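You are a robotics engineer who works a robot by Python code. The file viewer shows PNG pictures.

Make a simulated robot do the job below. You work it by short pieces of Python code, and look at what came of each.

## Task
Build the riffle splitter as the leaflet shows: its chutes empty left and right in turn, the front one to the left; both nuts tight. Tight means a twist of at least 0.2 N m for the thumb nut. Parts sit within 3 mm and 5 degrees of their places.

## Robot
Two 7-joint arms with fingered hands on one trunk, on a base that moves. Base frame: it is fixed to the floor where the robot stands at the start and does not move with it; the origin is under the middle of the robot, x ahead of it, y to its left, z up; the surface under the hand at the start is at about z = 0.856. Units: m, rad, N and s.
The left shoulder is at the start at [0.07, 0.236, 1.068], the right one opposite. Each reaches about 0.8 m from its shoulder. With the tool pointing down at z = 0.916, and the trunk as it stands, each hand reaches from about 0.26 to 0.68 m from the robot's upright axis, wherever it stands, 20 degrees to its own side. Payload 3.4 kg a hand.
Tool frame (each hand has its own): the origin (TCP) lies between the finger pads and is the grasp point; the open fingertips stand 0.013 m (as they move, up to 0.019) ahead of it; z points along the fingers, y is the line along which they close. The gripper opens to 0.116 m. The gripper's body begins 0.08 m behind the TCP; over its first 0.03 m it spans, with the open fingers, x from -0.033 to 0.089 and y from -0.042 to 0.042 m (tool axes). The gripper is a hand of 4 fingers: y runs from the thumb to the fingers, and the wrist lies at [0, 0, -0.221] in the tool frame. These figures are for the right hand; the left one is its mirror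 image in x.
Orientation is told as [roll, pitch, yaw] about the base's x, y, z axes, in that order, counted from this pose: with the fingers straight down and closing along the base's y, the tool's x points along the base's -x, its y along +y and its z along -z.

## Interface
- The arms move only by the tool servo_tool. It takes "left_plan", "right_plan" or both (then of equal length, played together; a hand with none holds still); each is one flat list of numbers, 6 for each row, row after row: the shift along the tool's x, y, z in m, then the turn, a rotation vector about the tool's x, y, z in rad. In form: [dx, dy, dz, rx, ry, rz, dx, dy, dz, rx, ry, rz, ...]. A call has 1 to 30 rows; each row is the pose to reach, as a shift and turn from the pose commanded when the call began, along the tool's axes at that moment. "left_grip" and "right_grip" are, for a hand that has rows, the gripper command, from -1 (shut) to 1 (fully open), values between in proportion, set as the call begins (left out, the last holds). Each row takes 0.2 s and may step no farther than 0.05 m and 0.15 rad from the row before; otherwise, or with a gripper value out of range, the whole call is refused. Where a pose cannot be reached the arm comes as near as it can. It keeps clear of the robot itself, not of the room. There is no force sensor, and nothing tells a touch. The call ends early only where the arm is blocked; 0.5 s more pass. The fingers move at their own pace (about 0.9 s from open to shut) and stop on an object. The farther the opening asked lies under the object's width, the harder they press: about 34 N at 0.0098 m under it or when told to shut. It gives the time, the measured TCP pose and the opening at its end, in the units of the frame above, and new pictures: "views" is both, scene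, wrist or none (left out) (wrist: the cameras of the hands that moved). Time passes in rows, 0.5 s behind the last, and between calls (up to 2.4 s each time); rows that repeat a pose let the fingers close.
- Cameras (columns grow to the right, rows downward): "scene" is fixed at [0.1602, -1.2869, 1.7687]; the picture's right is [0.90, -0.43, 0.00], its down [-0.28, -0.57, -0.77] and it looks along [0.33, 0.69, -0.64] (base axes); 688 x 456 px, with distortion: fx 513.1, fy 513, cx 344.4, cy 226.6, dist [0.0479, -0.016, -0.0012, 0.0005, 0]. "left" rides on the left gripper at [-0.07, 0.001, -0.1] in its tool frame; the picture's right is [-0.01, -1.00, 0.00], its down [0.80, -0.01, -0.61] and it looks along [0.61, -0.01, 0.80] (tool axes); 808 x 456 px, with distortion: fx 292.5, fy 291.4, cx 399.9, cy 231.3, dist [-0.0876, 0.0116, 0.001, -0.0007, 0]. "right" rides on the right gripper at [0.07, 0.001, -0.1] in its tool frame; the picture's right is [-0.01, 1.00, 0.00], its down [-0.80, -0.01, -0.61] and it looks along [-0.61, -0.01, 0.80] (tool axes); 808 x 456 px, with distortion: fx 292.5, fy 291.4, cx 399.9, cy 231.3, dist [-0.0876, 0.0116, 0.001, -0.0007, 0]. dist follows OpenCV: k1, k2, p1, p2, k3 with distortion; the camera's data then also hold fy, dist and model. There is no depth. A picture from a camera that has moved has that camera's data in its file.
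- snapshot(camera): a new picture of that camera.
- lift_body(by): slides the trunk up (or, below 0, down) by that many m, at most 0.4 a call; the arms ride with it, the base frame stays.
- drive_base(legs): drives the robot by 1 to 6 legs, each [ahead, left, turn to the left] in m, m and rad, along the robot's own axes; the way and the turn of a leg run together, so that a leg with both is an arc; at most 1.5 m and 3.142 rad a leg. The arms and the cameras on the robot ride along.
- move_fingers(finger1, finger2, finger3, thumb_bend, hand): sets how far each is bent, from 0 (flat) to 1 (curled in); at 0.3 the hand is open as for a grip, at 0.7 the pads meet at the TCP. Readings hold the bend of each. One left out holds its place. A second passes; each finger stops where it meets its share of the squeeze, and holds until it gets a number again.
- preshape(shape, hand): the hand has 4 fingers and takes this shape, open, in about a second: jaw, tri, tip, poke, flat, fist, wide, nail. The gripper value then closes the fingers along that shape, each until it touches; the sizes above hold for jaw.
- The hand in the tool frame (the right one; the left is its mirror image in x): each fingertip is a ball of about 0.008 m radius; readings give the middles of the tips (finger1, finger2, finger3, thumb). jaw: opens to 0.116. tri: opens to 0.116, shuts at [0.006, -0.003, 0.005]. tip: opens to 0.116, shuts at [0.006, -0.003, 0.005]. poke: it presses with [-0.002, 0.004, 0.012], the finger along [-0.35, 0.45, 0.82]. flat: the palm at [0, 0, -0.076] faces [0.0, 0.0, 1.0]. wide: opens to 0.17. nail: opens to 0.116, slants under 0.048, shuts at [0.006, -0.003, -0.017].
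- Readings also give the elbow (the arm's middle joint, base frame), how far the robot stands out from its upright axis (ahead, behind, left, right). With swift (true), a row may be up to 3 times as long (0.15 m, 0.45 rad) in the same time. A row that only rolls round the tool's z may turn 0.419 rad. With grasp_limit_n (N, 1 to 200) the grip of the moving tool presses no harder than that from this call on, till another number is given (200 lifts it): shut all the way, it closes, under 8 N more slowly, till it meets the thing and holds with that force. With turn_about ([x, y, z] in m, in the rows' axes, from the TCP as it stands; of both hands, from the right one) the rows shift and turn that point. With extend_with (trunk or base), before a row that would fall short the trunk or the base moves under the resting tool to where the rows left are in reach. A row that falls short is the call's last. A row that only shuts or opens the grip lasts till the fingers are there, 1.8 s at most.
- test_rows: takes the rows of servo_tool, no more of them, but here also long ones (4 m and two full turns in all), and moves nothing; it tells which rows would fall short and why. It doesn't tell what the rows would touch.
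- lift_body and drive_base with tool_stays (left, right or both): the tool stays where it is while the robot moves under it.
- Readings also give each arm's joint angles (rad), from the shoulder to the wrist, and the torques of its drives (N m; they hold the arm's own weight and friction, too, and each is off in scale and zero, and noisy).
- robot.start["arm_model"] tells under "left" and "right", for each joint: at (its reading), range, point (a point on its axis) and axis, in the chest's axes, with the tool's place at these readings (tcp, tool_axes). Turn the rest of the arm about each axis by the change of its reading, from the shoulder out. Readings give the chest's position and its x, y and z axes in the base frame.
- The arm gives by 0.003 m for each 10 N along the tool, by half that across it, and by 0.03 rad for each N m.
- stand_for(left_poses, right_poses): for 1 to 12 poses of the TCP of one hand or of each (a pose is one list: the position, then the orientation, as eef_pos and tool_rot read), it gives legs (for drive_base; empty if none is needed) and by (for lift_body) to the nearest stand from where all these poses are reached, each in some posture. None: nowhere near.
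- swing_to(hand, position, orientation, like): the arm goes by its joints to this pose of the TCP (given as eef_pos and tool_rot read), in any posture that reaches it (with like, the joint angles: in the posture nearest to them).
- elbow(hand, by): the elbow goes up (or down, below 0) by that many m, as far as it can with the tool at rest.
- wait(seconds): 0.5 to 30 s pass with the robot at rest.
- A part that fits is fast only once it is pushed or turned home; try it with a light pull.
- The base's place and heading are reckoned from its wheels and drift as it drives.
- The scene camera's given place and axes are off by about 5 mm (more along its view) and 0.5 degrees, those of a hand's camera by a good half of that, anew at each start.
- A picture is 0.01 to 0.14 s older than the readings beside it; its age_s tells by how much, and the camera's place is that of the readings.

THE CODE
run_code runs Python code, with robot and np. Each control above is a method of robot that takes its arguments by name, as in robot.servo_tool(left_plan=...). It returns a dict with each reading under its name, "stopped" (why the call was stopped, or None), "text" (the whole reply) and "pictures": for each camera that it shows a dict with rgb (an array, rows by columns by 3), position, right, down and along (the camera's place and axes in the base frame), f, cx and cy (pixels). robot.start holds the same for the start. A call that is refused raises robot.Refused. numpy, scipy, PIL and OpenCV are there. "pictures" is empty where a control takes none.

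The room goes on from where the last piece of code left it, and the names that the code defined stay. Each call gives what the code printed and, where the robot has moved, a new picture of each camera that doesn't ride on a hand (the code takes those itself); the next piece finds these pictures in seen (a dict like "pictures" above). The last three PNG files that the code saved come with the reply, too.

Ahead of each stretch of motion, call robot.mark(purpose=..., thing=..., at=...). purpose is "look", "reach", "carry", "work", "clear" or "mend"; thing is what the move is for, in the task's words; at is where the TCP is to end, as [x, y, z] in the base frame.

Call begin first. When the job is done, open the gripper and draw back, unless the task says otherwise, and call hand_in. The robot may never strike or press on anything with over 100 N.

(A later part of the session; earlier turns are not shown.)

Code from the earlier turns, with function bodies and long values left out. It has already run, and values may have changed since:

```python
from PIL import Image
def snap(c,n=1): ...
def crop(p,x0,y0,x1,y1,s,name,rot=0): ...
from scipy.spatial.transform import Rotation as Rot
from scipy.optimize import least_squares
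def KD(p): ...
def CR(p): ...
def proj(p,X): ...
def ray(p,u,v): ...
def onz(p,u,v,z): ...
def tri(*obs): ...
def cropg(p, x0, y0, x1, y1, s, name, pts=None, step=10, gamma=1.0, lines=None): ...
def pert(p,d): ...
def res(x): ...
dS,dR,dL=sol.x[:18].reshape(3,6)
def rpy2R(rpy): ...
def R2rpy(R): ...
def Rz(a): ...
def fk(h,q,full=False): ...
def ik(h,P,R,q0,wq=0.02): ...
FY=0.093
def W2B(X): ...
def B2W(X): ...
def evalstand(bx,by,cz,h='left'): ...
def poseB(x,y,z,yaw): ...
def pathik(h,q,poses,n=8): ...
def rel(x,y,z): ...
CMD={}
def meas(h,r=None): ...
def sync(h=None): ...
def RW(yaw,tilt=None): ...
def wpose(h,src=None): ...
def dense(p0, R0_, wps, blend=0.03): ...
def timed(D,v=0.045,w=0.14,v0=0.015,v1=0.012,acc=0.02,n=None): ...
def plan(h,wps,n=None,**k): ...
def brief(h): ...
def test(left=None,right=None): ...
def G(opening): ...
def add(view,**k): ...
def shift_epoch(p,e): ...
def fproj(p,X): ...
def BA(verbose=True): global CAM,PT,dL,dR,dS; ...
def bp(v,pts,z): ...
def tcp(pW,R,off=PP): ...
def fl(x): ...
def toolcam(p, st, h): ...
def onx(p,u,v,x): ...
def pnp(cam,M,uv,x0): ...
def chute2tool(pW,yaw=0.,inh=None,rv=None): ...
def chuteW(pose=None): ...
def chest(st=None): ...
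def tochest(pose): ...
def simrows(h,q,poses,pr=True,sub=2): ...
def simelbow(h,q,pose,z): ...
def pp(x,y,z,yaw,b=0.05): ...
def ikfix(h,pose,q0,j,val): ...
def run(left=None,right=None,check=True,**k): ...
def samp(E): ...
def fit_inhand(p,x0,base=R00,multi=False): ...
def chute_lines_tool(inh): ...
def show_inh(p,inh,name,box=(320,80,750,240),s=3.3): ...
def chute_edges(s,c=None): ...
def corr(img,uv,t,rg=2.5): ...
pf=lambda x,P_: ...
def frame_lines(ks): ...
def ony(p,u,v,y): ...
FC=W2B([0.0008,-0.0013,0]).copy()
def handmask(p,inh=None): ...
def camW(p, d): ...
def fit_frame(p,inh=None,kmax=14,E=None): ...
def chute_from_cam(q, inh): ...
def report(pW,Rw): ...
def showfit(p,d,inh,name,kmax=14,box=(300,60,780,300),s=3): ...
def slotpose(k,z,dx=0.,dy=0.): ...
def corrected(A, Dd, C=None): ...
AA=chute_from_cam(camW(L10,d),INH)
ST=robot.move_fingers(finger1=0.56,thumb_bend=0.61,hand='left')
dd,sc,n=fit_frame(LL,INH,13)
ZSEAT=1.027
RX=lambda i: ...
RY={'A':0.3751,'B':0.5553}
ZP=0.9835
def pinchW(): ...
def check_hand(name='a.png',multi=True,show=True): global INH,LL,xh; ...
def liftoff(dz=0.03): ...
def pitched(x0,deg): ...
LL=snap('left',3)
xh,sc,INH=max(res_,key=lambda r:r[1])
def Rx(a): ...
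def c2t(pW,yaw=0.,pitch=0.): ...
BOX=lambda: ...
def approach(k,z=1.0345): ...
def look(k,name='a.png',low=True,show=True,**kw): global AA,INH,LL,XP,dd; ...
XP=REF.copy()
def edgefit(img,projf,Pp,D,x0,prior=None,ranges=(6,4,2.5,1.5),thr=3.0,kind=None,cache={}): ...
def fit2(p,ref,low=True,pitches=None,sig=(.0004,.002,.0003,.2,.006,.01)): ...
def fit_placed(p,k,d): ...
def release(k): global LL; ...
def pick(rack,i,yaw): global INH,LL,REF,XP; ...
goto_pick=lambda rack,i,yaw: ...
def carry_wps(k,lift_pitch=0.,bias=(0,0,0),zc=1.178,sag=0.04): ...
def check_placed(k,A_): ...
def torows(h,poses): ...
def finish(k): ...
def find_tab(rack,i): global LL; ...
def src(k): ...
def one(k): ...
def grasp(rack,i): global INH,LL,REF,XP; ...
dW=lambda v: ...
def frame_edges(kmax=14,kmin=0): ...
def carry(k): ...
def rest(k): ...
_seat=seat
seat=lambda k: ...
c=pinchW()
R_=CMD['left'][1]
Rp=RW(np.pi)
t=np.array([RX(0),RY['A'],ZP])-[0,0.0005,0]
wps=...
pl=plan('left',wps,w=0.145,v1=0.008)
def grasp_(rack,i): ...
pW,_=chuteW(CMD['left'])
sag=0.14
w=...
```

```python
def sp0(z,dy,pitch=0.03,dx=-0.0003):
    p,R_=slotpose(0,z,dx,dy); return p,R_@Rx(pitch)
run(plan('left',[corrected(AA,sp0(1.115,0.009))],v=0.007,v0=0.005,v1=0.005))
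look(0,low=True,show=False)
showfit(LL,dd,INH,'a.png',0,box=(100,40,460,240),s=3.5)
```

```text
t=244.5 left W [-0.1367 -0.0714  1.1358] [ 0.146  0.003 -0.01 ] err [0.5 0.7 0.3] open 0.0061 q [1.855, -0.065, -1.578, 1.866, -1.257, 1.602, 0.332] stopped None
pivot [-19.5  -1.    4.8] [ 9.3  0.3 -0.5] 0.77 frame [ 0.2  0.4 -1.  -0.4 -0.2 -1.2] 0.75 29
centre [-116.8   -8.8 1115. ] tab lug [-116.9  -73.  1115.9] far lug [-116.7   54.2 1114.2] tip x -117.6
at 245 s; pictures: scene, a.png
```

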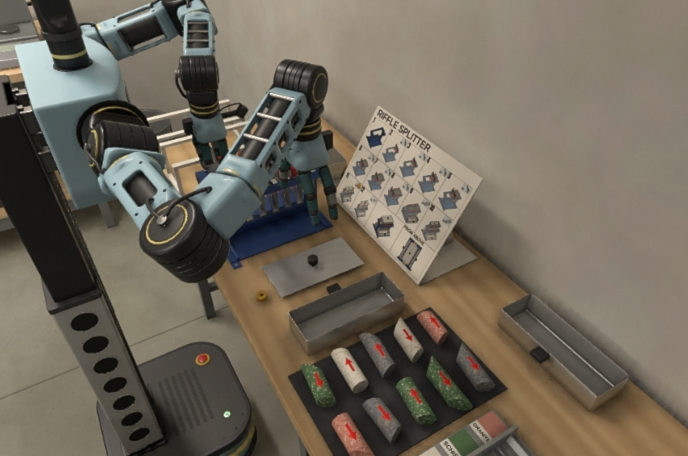

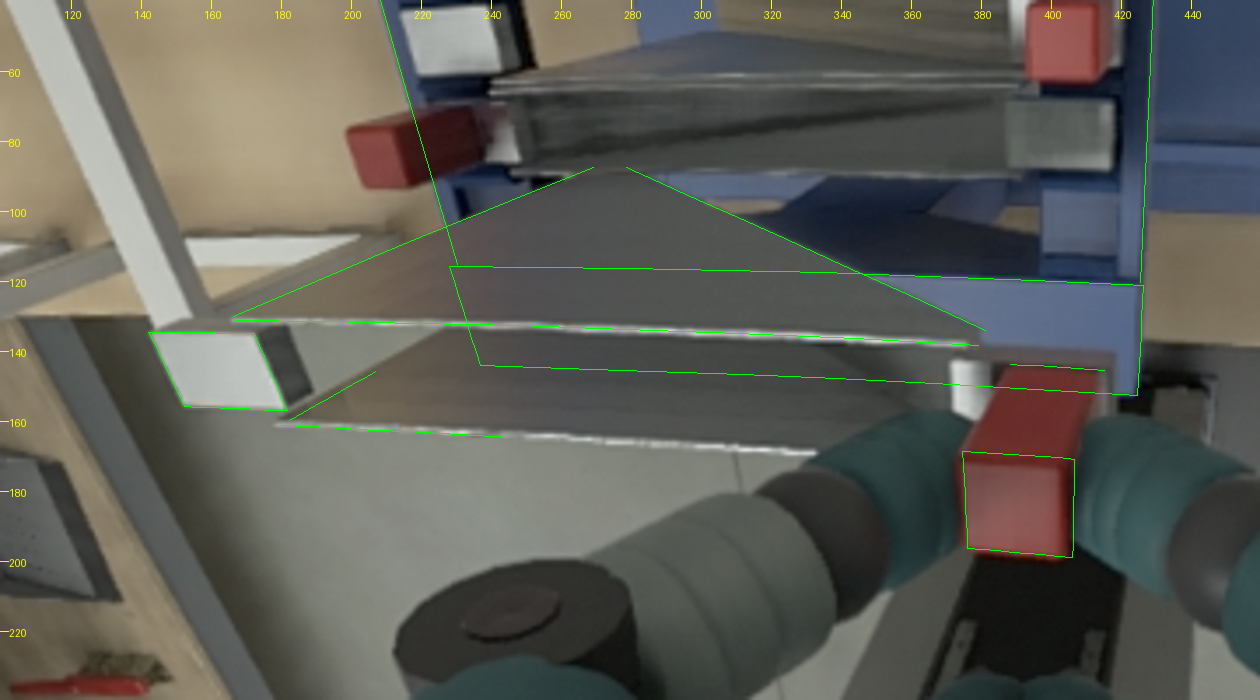

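```python
run(plan('left',[corrected(AA,sp0(1.042,0.004))],v=0.014,v0=0.006,v1=0.005))
look(0,show=False)
e=AA[0]-slotpose(0,1.042,0,0.004)[0]
if np.abs(e).max()>0.006: showfit(LL,dd,INH,'a.png',0,box=BOX(),s=3.2); raise RuntimeError('off')
seat=lambda k:_seat(k,dx=0.0)
finish(0)
```

```text
t=246.4 left W [-0.1379 -0.0674  1.0642] [ 0.138 -0.008 -0.007] err [-0.2  0.5  0.9] open 0.0061 q [1.763, -0.079, -1.74, 1.913, -1.407, 1.466, 0.372] stopped None
pivot [-19.   -0.9   4.5] [8.  0.5 0.9] 0.86 frame [ 0.3  0.9 -0.8 -0.  -1.5  0.3] 0.74 23
centre [-116.9   -3.4 1044.6] tab lug [-118.6  -67.5 1044.6] far lug [-115.2   59.6 1044.5] tip x -115.8
t=247.7 left W [-0.137  -0.0647  1.0462] [ 0.133 -0.01   0.02 ] err [-0.9  1.2  0.7] open 0.0061 q [1.738, -0.075, -1.782, 1.918, -1.443, 1.429, 0.401] stopped None
pivot [-19.   -1.1   4.4] [7.7 0.2 1.4] 0.85 frame [ 0.5  0.9 -0.3  0.3 -1.9  0.8] 0.73 27
centre [-116.6   -0.8 1027. ] tab lug [-116.9  -64.9 1027. ] far lug [-116.2   62.2 1027. ] tip x -115.6
placed 0 want x -117 0.71 0.91 centre [-116.2   -1.  1027.6] tab lug [-116.4  -65.2 1028.1] far lug [-115.9   62.  1027. ] tip x -115.6
at 249 s; pictures: scene, b.png
```

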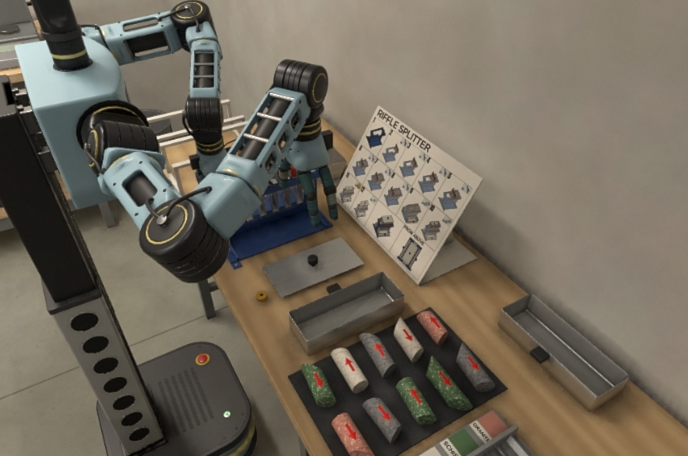

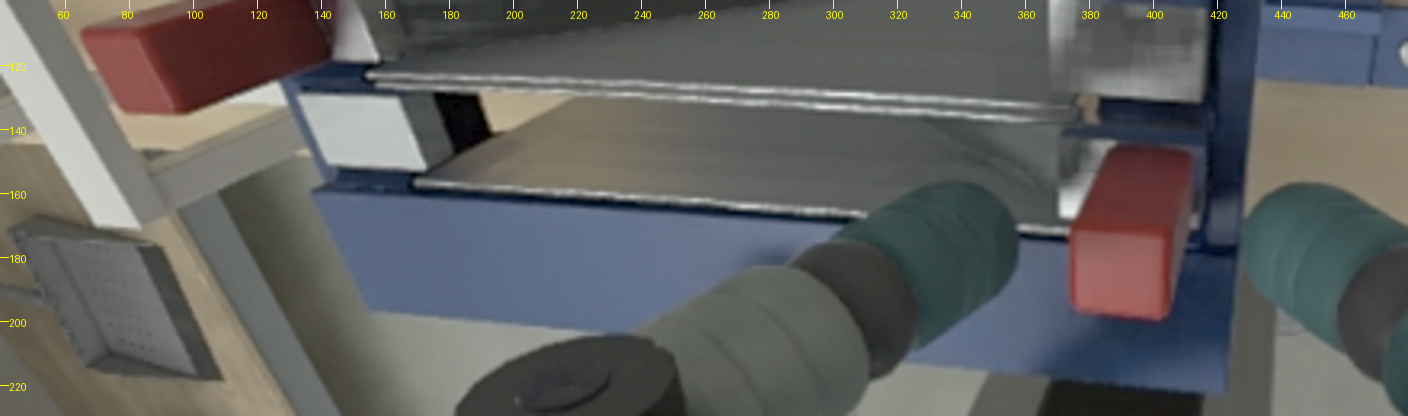

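```python
R3=snap('right',8); R3c=pert(R3,dR)
cropg(R3c,315,10,445,225,5.5,'a.png',gamma=0.7)
cropg(CAM['L3'],680,5,808,110,8,'b.png',gamma=0.6)
cropg(R3c,555,0,720,215,5.5,'c.png',gamma=0.6)
```

```text
at 249 s; pictures: a.png, b.png, c.png
```

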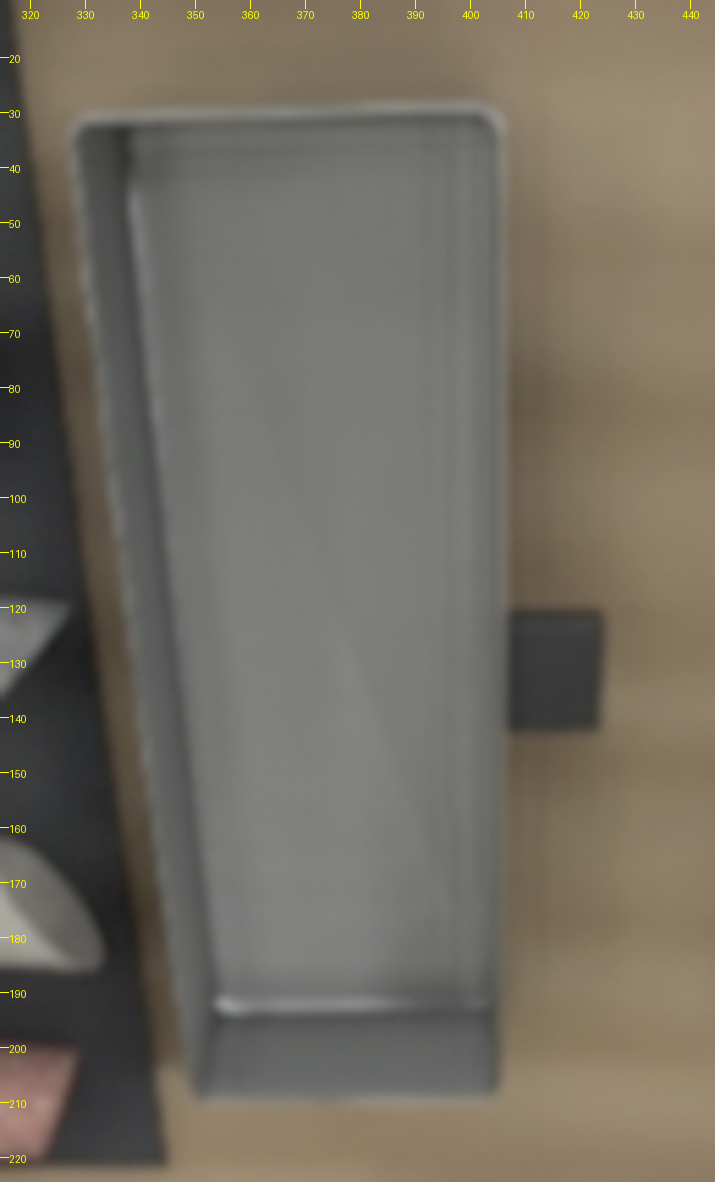

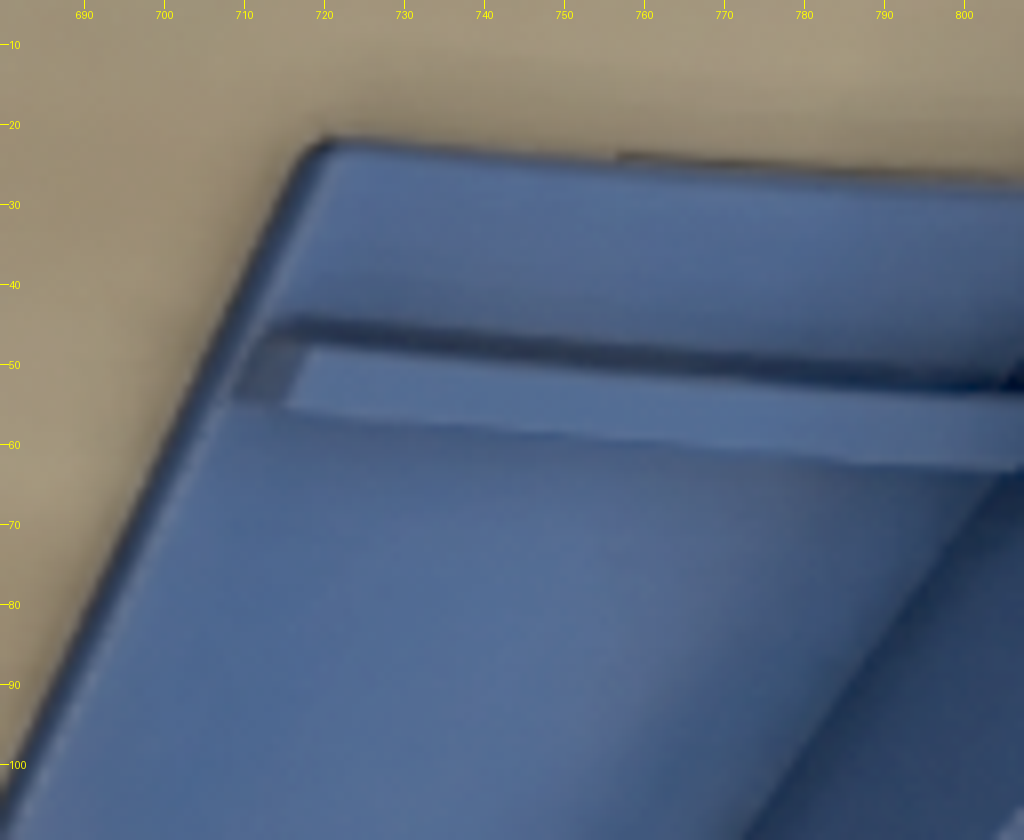

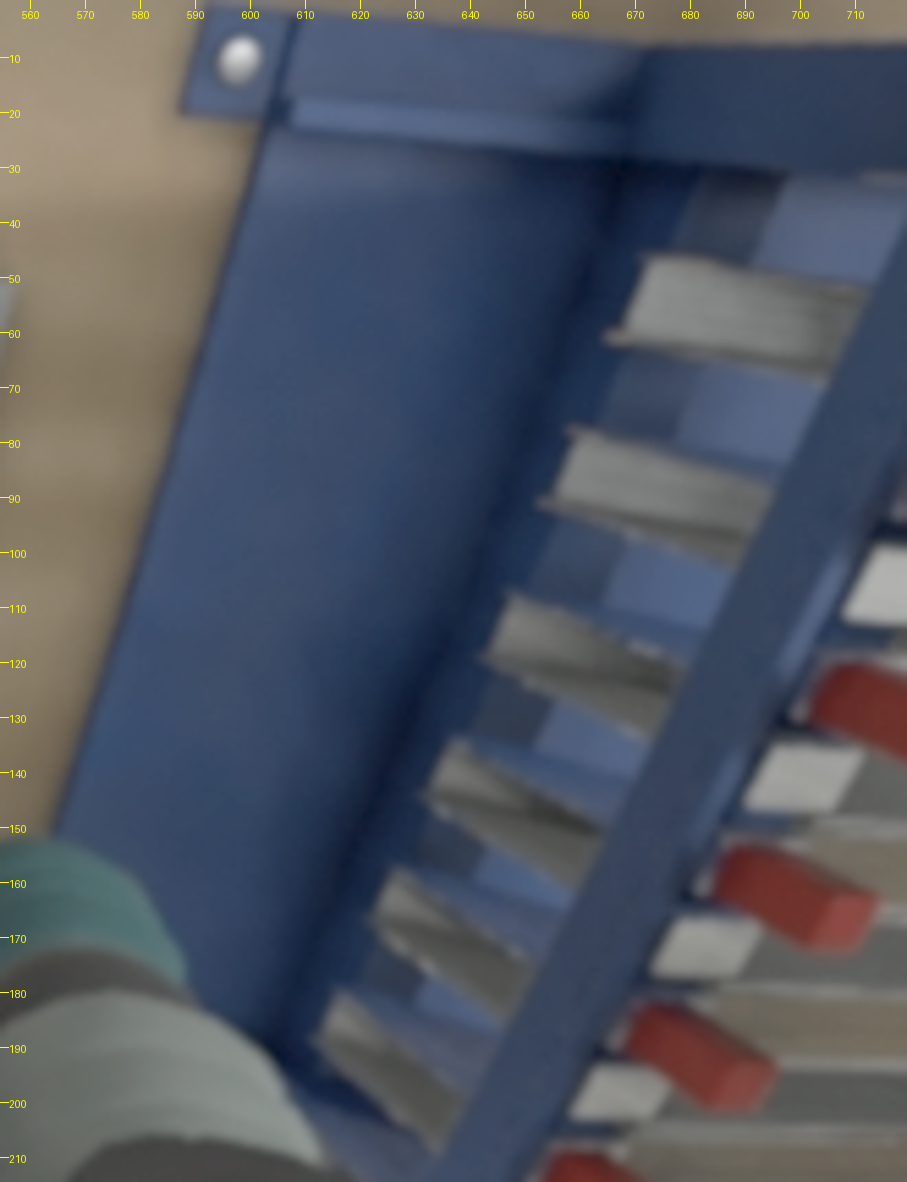

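```python
print('pan1 rim',bp(R3c,[(327,30.5),(406.5,27.5),(405.5,210.3),(349,210.5)],0.909))
print('handle',bp(R3c,[(407,120.5),(424.5,120.5),(423.5,142.5),(407,142.5)],0.904))
print('handle tri',tri((R3c,423.5,142.5),(CAM['S0'],336,282.6)),B2W(tri((R3c,423.5,142.5),(CAM['S0'],336,282.6))[0]))
c=CAM['L3']
print('plate',bp(c,[(722.5,23.5)],0.858),bp(c,[(718,22.5)],0.855),'rib foot',bp(c,[(713.5,44),(708.5,54.5)],0.858))
for z in(.862,.864,.866): print('rib top',z,bp(c,[(718.5,48),(715,55.5),(805,63.5)],z))
print('spine foot',bp(c,[(805,63.5),(773,108)],.858), 'near rib',bp(CAM['L1'],[(482,121.7),(481,125.5),(535,123.3)],.864))
print('spine',bp(CAM['R1'],[(432.5,20),(451.5,20),(425.5,180),(440,180)],.885))
print('mat edge',bp(R3c,[(317,10),(345,221)],.857),'rocks',bp(R3c,[(327,119.5),(333,184),(328,200)],.875))
# column front from the scene picture (start stand)
for (u,v) in [(62,240),(80,245),(127,385)]:
    print('col',ony(CAM['S0'],u,v,B2W([0,-0.055,0])[1]).round(3), W2B(ony(CAM['S0'],u,v,B2W([0,-0.055,0])[1])).round(3))
qr=ST['right_joint angles']
def rp(x,y,z,yaw=0,tilt=None,b=0.04): return (W2B([x,y,z]),RW(yaw,tilt),b)
a=[rp(-0.037,-0.417,0.97),rp(-0.037,-0.417,0.885)]
q1=simrows('right',qr,timed(dense(*CMD['right'],a)),sub=1)
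b=[rp(-0.037,-0.417,1.10),rp(-0.05,0.153,1.10),rp(-0.05,0.153,0.90),rp(-0.05,0.135,0.888)]
q2=simrows('right',q1,timed(dense(*a[-1][:2],b)),sub=1)
```

```text
pan1 rim [[-0.1112 -0.4629  0.909 ]
 [-0.1127 -0.3713  0.909 ]
 [ 0.1396 -0.3714  0.909 ]
 [ 0.1392 -0.463   0.909 ]]
handle [[-0.0032 -0.3699  0.904 ]
 [-0.0032 -0.3462  0.904 ]
 [ 0.0279 -0.3464  0.904 ]
 [ 0.0279 -0.3697  0.904 ]]
handle tri (array([ 0.4975, -0.5164,  0.9038]), [array([ 0.1, -0.6]), array([ 0.3, -0.2])]) [ 0.0271 -0.3463  0.9038]
plate [[0.1489 0.1092 0.858 ]] [[0.1494 0.1107 0.855 ]] rib foot [[0.1342 0.1082 0.858 ]
 [0.1261 0.1081 0.858 ]]
rib top 0.862 [[0.1317 0.1058 0.862 ]
 [0.1261 0.1055 0.862 ]
 [0.1259 0.0156 0.862 ]]
rib top 0.864 [[0.1318 0.1078 0.864 ]
 [0.1261 0.1076 0.864 ]
 [0.126  0.0183 0.864 ]]
rib top 0.866 [[0.1318 0.1099 0.866 ]
 [0.1262 0.1097 0.866 ]
 [0.1261 0.0211 0.866 ]]
spine foot [[0.1258 0.0101 0.858 ]
 [0.0877 0.0098 0.858 ]] near rib [[-0.1293  0.1089  0.864 ]
 [-0.1355  0.1095  0.864 ]
 [-0.1285  0.0207  0.864 ]]
spine [[-0.118  -0.0138  0.885 ]
 [-0.1183  0.0112  0.885 ]
 [ 0.1189 -0.0134  0.885 ]
 [ 0.119   0.0119  0.885 ]]
mat edge [[-0.1335 -0.4835  0.857 ]
 [ 0.1971 -0.4841  0.857 ]] rocks [[ 0.0023 -0.4854  0.875 ]
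 [ 0.1086 -0.491   0.875 ]
 [ 0.1395 -0.5041  0.875 ]]
col [-0.498  0.159  0.887] [-0.073 -0.062  0.887]
col [-0.465  0.159  0.855] [-0.04  -0.059  0.855]
col [-0.506  0.159  0.239] [-0.081 -0.063  0.239]
[ 1.86  1.42 -2.54  1.86 -1.75  0.91  2.06] maxerr 0.0003 0.001 elbow [ 0.13 -0.5  -0.01]
[ 1.54 -0.37 -2.25  1.19 -1.23  0.95  2.97] maxerr 0.0075 0.085 elbow [ 0.31 -0.12 -0.02]
at 249 s; pictures: none, as the robot has not moved
```

```python
c=B2W(CMD['left'][0]); R_=CMD['left'][1]
wl=[(W2B([c[0],c[1],1.095]),R_,0.015),rp(-0.06,0.13,1.10,np.pi/4,b=0.1),rp(0.0,0.33,1.08,np.pi/2)]
wr=[rp(-0.04,-0.40,1.08,np.pi/2,b=0.1),rp(-0.034,-0.417,0.955,np.pi)]
pr=plan('right',wr,w=0.148); pl=plan('left',wl,n=len(pr))
q=simrows('right',ST['right_joint angles'],pr,sub=1)
b=[rp(-0.034,-0.417,0.897,np.pi),rp(-0.034,-0.417,1.12,np.pi),rp(-0.047,0.153,1.12,np.pi),rp(-0.047,0.153,0.91,np.pi),rp(-0.047,0.133,0.90,np.pi)]
q=simrows('right',q,timed(dense(*pr[-1],b)),sub=1)
robot.mark(purpose='reach',thing='pan',at=fl(W2B([-0.034,-0.417,0.897])))
run(pl[:4],pr[:4],right_grip=G(0.106),quiet=True); run(pl[4:],pr[4:],left_grip=1)
R4=snap('right',4); R4c=pert(R4,dR); L11=snap('left',4); L11c=pert(L11,dL)
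def boxlines(x0,x1,y0,y1,z): 
    P_=[W2B(p) for p in([x0,y0,z],[x1,y0,z],[x1,y1,z],[x0,y1,z])]; return [(P_[i],P_[(i+1)%4]) for i in range(4)]
cropg(R4c,0,0,808,456,2,'a.png',step=50,lines=boxlines(-.112,.06,-.4625,-.3715,.909)+boxlines(-.003,.028,-.37,-.346,.904))
cropg(L11c,0,0,808,456,2,'b.png',step=50)
```

```text
[ 2.14  1.61 -2.54  1.99 -1.76  1.22 -1.14] maxerr 0.0001 0.001 elbow [ 0.09 -0.51 -0.02]
[ 1.56 -0.34 -2.19  1.3  -1.39  0.98  0.01] maxerr 0.0002 0.001 elbow [ 0.32 -0.12 -0.02]
t=256.2 left W [0.0003 0.3298 1.0796] [0.001 0.001 1.566] err [ 0.3 -0.2 -0.4] open 0.1161 q [1.836, 1.407, -1.861, 2.114, -1.546, 1.522, 0.693] stopped None
t=256.2 right W [-0.0342 -0.4162  0.9567] [ 0.     0.001 -3.14 ] err [-0.2  0.8  1.7] open 0.1053 q [1.801, 1.604, -2.206, 1.991, -1.752, 1.204, -1.147] stopped None
at 256 s; pictures: scene, a.png, b.png
```

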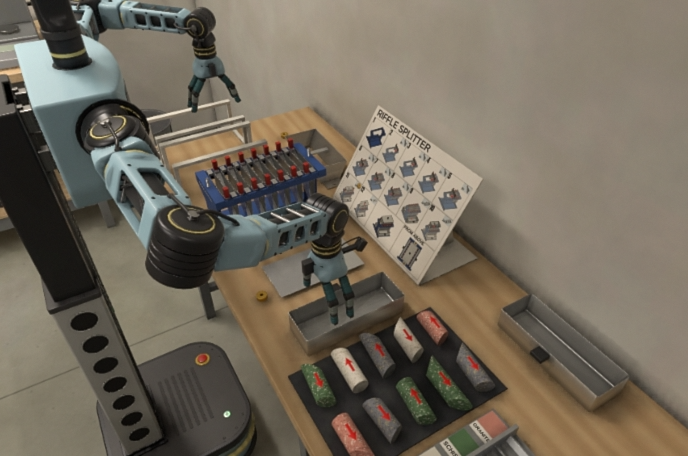

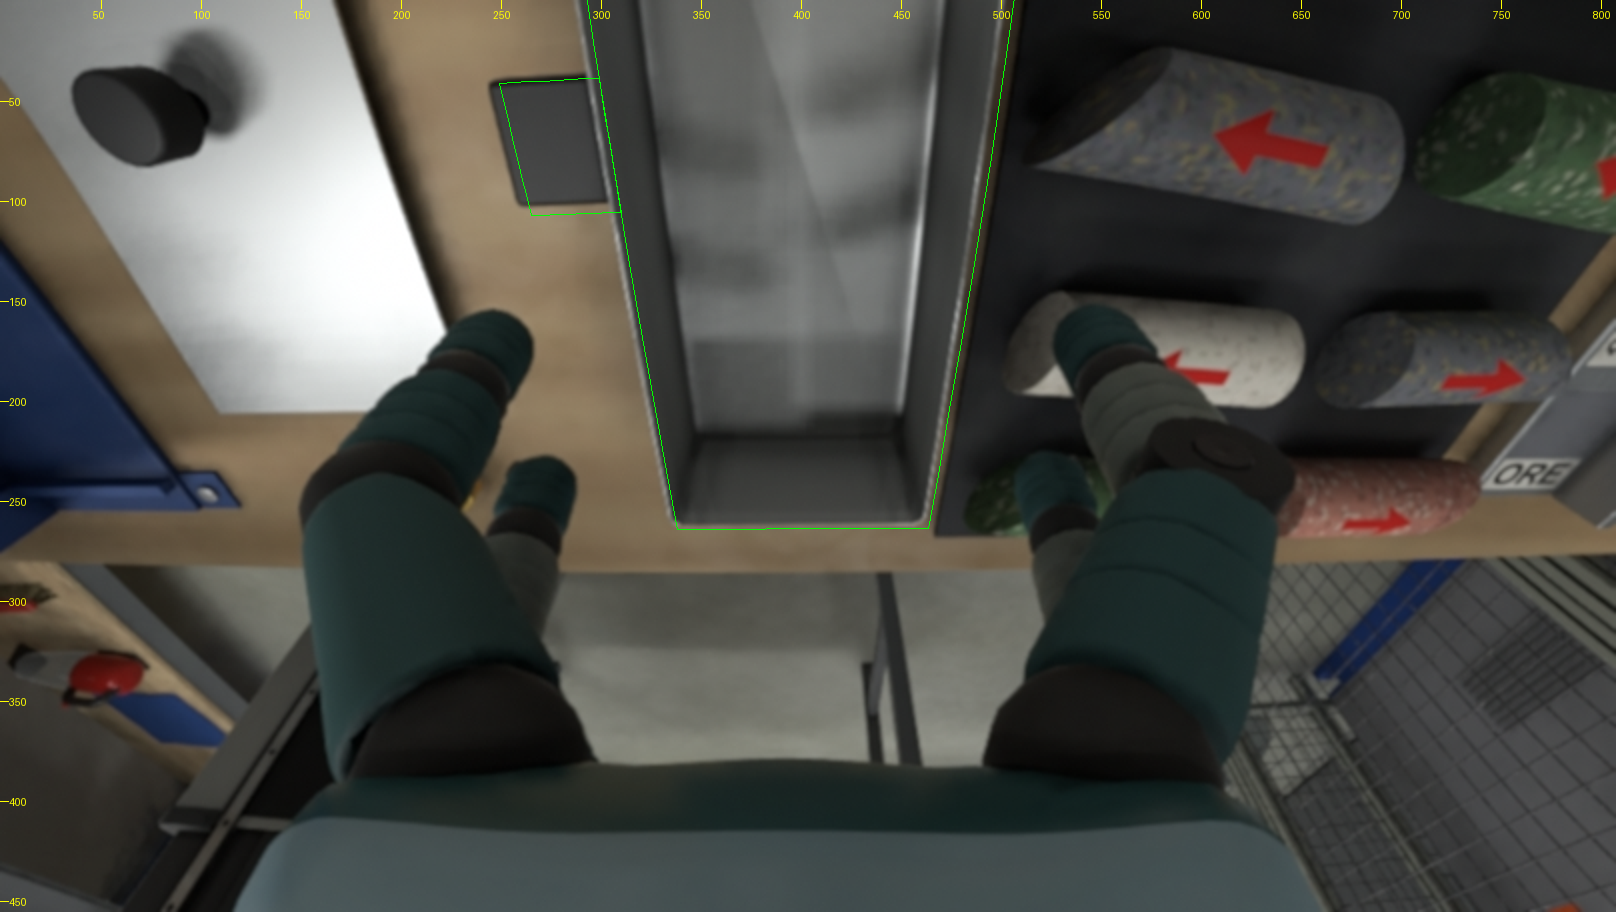

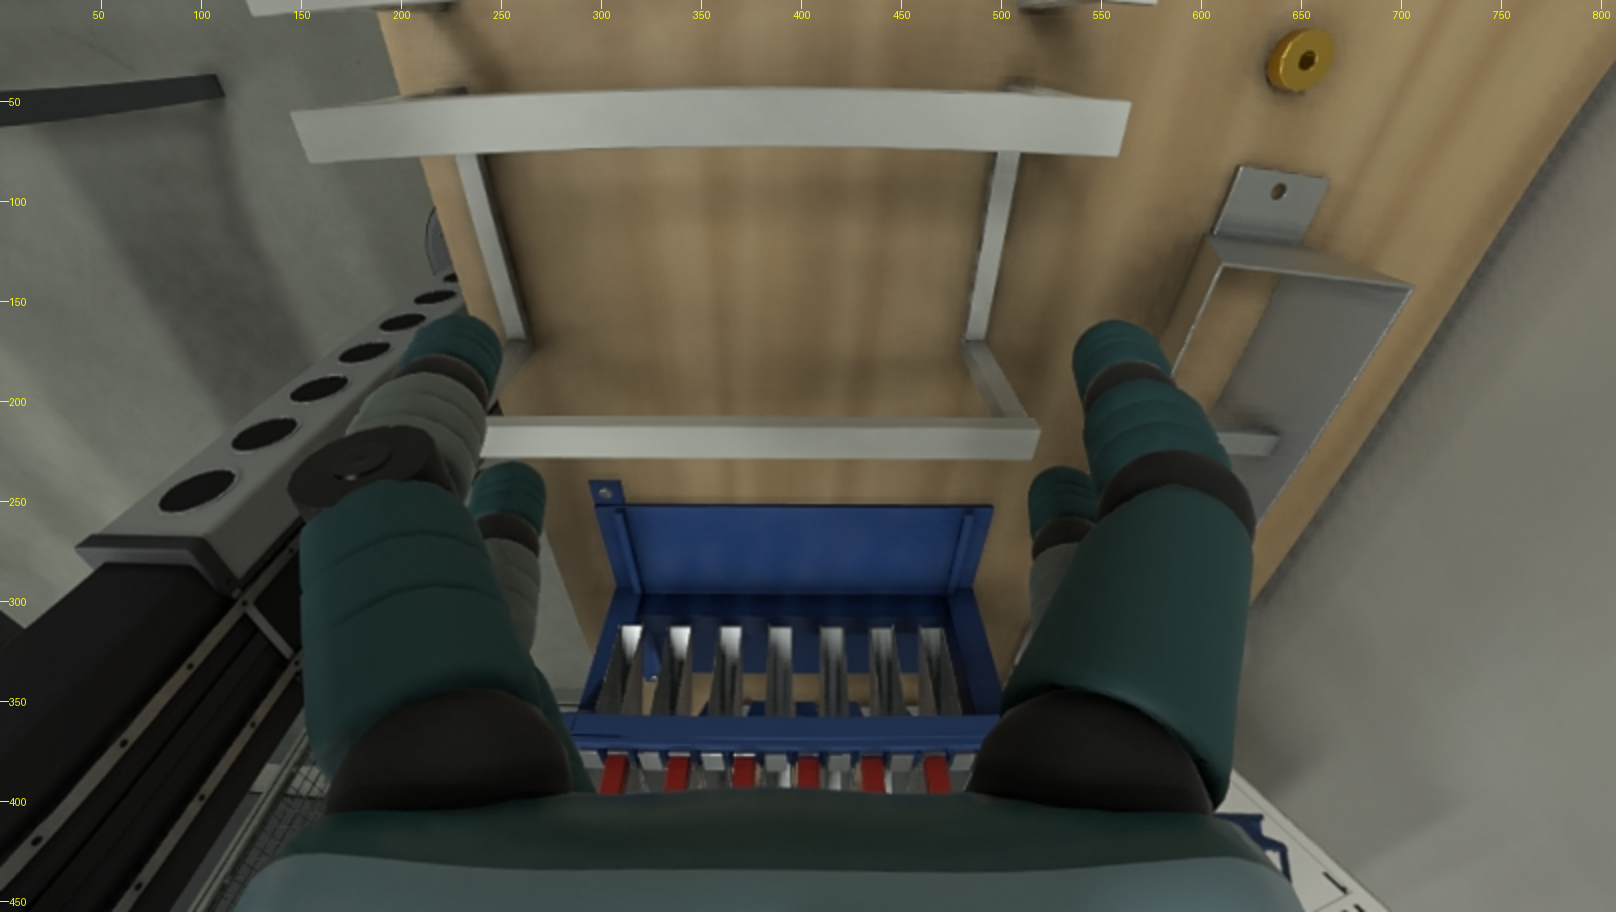

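```python
run(right=plan('right',[rp(-0.034,-0.4165,0.8955,np.pi)],v=0.025,v1=0.008))
run(right=[CMD['right']],right_grip=-1)
print(ST['right_fingertips'],ST['right_bend'],ST['right_joint torques'])
R5=snap('right',3); st5=ST
robot.mark(purpose='carry',thing='pan',at=fl(W2B([-0.047,0.133,0.90])))
run(right=plan('right',[rp(-0.034,-0.4165,0.935,np.pi)],v=0.02,v0=0.008))
print(ST['right_fingertips'],ST['right_bend'],ST['right_joint torques'])
R6=snap('right',3)
Image.fromarray(np.hstack([R5['rgb'][:400,130:680],R6['rgb'][:400,130:680]])).resize((1650,600),Image.BICUBIC).save('a.png')
```

```text
t=258.3 right W [-0.035  -0.4167  0.8969] [ 0.    0.   -3.14] err [-1.  -0.2  1.4] open 0.1053 q [1.599, 1.487, -2.203, 1.885, -1.778, 0.998, -1.114] stopped None
t=259.8 right W [-0.0349 -0.4162  0.8968] [ 0.     0.    -3.138] err [-0.9  0.3  1.3] open 0.085 q [1.599, 1.485, -2.203, 1.883, -1.778, 0.998, -1.114] stopped None
[[0.0193, 0.0507, 0.0052], [-0.0188, 0.0506, 0.005], [-0.0191, -0.0499, 0.0053], [0.0186, -0.05, 0.0042]] [0.4, 0.4, 0.41, 0.42] [5.59, -0.39, 5.75, -0.49, -0.15, 0.22, -0.02]
t=261.1 right W [-0.034  -0.4204  0.9351] [ 0.    -0.009 -3.14 ] err [-0.  -3.9  0.1] open 0.0849 q [1.653, 1.567, -2.124, 1.957, -1.758, 1.143, -1.141] stopped None
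[[0.0193, 0.0507, 0.0052], [-0.0188, 0.0506, 0.005], [-0.0191, -0.0499, 0.0053], [0.0186, -0.05, 0.0042]] [0.4, 0.4, 0.41, 0.42] [6.92, -1.41, 7.74, 0.79, -0.02, -0.14, -0.05]
at 261 s; pictures: scene, a.png
```

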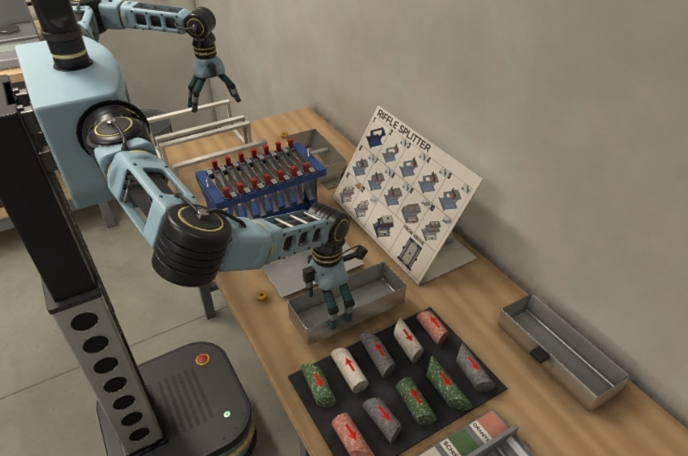

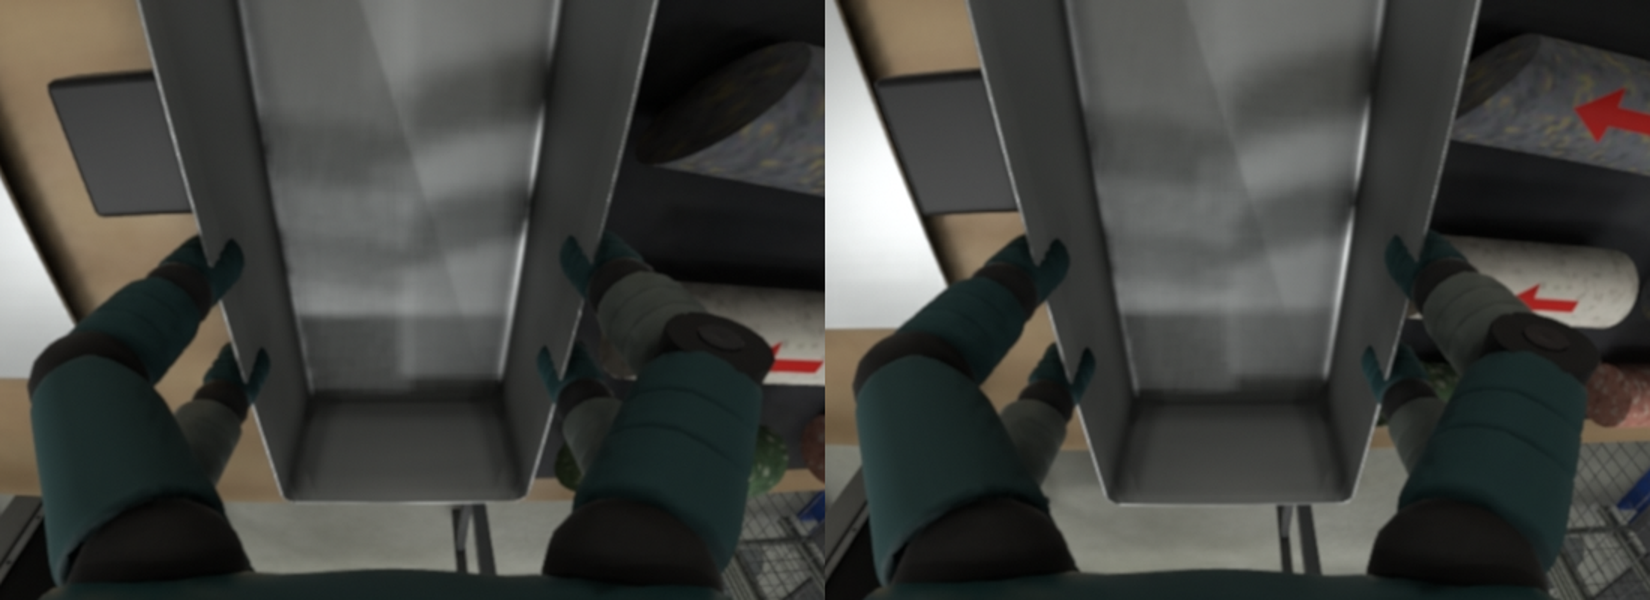

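```python
w=[rp(-0.036,-0.41,1.125,np.pi,b=0.09),rp(-0.048,0.153,1.125,np.pi,b=0.025),rp(-0.048,0.153,0.955,np.pi,b=0.015),rp(-0.048,0.140,0.922,np.pi)]
run(right=plan('right',w,v=0.04,acc=0.012,v1=0.008))
L12=snap('left',4); L12c=pert(L12,dL); R7=snap('right',3); R7c=pert(R7,dR)
cropg(L12c,250,190,540,330,5,'a.png',gamma=0.7)
cropg(R7c,0,0,808,456,1.8,'b.png',step=50,gamma=0.8)
```

```text
t=267.3 right W [-0.0491  0.1391  0.9238] [ 0.002 -0.003 -3.14 ] err [-1.1 -0.9  1.8] open 0.0849 q [1.473, -0.248, -2.005, 1.349, -1.576, 1.15, 0.049] stopped None
at 267 s; pictures: scene, a.png, b.png
```

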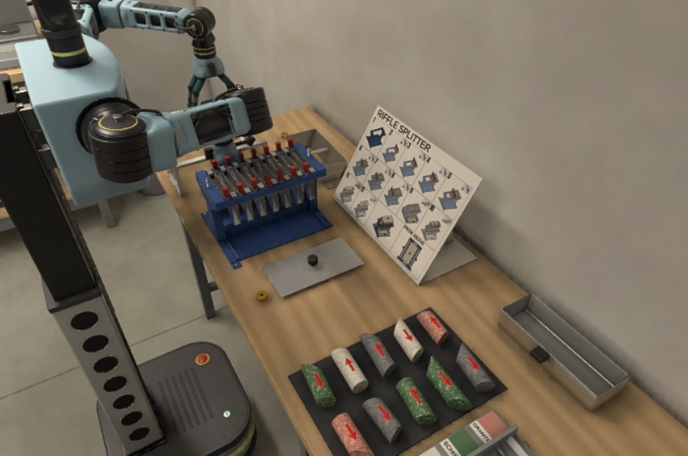

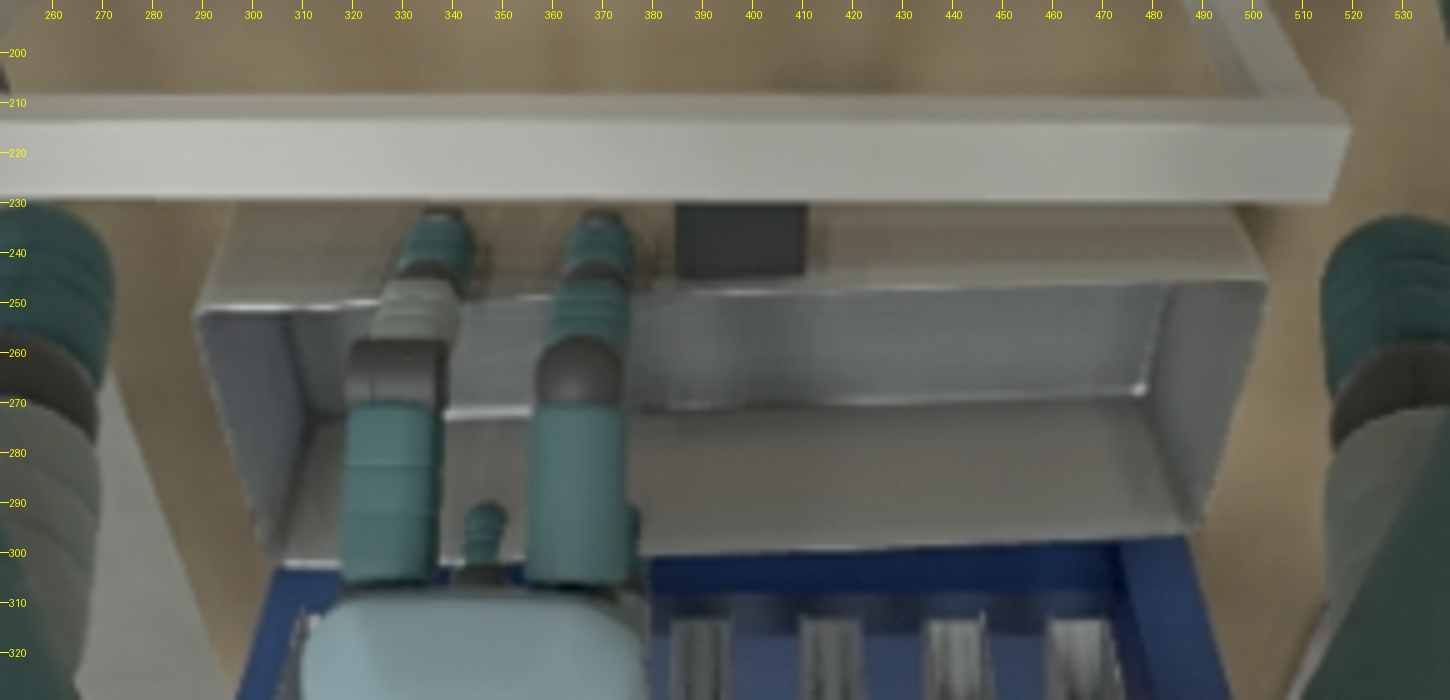

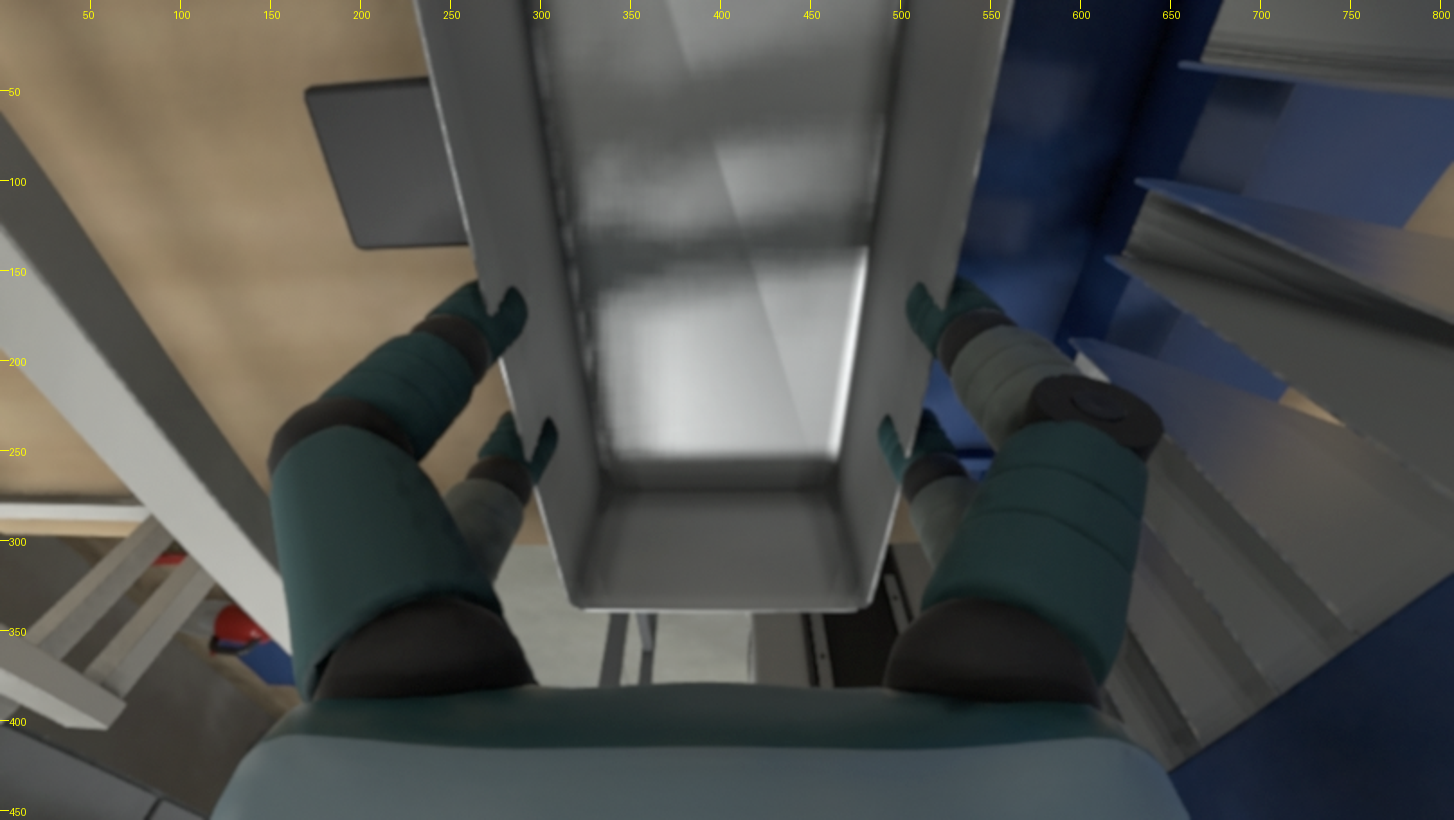

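```python
PL,PW_,PH=0.1252,0.0453,0.054
def pan_edges(sides='onif'):
    E={'o':((-.118,PW_,0),(.118,PW_,0),22),'i':((-.118,-PW_,0),(.118,-PW_,0),22),'n':((-PL,-.04,0),(-PL,.04,0),10),'f':((PL,-.04,0),(PL,.04,0),10)}
    return [E[s] for s in sides]
def Wm(P_): return np.array(P_)@Rz(FY).T+FC
def fit_rect(q,uv,x0,sig):
    M=np.array([[-PL,PW_,0],[PL,PW_,0],[-PL,-PW_,0],[PL,-PW_,0]])
    f=lambda x:np.r_[((fproj(q,Wm(Rot.from_rotvec(x[3:]).apply(M)+x[:3]))-uv)/0.5).ravel(),(x-x0)/sig]
    s=least_squares(f,x0); return s.x,s.fun[:8].round(1)
x_,e=fit_rect(L12c,np.array([(287.7,251.3),(503.5,245.3),(304,303),(489.5,296.3)]),np.array([0,.139,.932,0,.04,0]),np.array([.01,.002,.003,.01,.05,.01]))
print(x_[:3]*1000,np.degrees(x_[3:]),e)
ribs=[]
for sx in(1,-1): ribs+=boxlines(sx*.1265,sx*.132,.012,.108,.864)
ribs+=boxlines(-.15,.15,.012,.1095,.858)
cropg(L11c,280,230,510,320,6.5,'a.png',gamma=0.55,lines=ribs)
cropg(L11c,280,230,510,320,6.5,'b.png',gamma=0.55)
```

```text
[ -0.5841 136.9984 930.2482] [-0.5262  2.6499  0.3415] [-0.1  0.6  0.8  0.  -0.5 -0.7 -0.2 -0.2]
at 267 s; pictures: a.png, b.png
```

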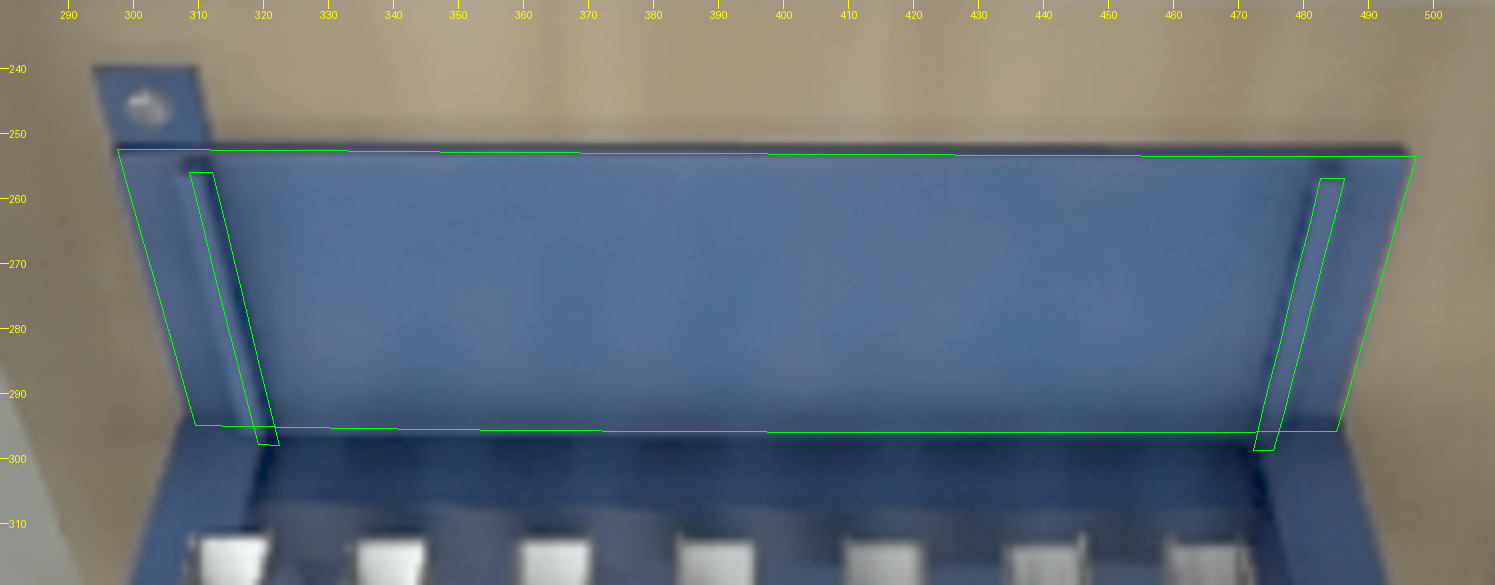

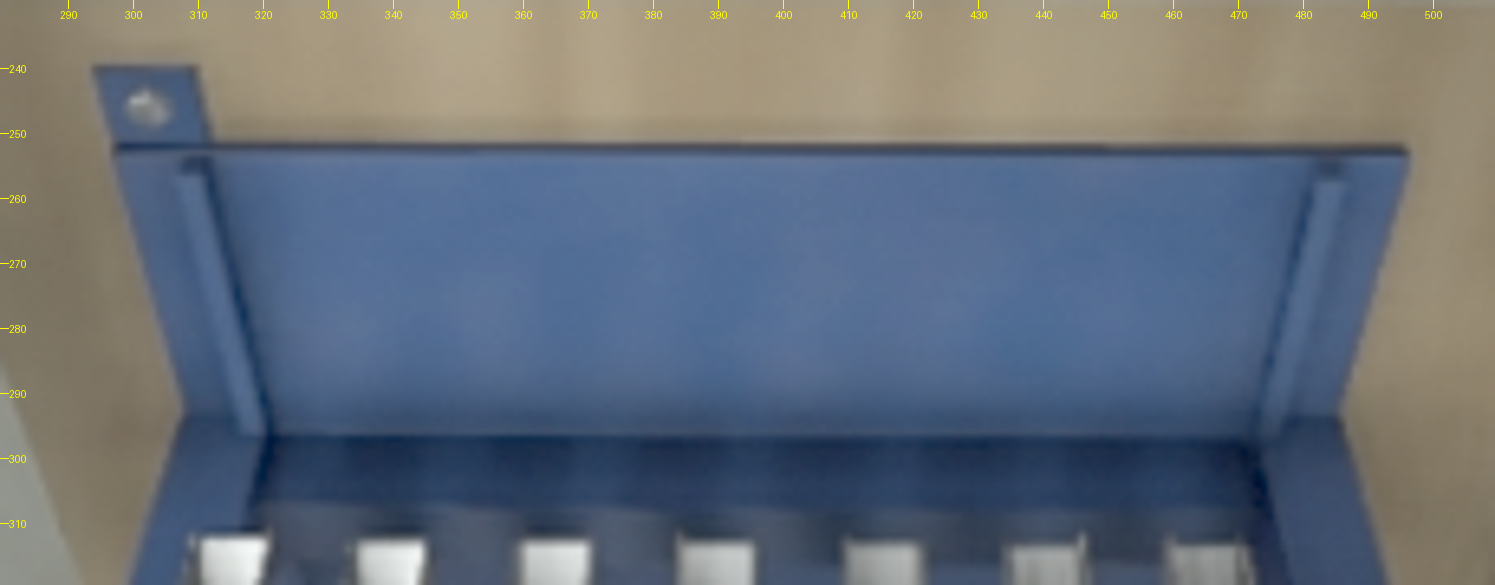

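```python
A_=(x_[:3],Rot.from_rotvec(x_[3:]).as_matrix())
C=CMD['right']
w=[corrected(A_,(np.array([-.0013,.1335,.922]),np.eye(3)),C)+(0.003,),corrected(A_,(np.array([-.0013,.133,.9125]),np.eye(3)),C)]
run(right=plan('right',w,v=0.007,w=0.04,v0=0.005,v1=0.004))
L13=snap('left',4); L13c=pert(L13,dL)
cropg(L13c,250,190,540,330,5,'a.png',gamma=0.7)
```

```text
t=268.3 right W [-0.0501  0.1346  0.9085] [0.003  0.043  3.1352] err [-1.9 -1.8  6.4] open 0.0846 q [1.463, -0.255, -2.049, 1.37, -1.637, 1.114, 0.113] stopped None
at 268 s; pictures: scene, a.png
```

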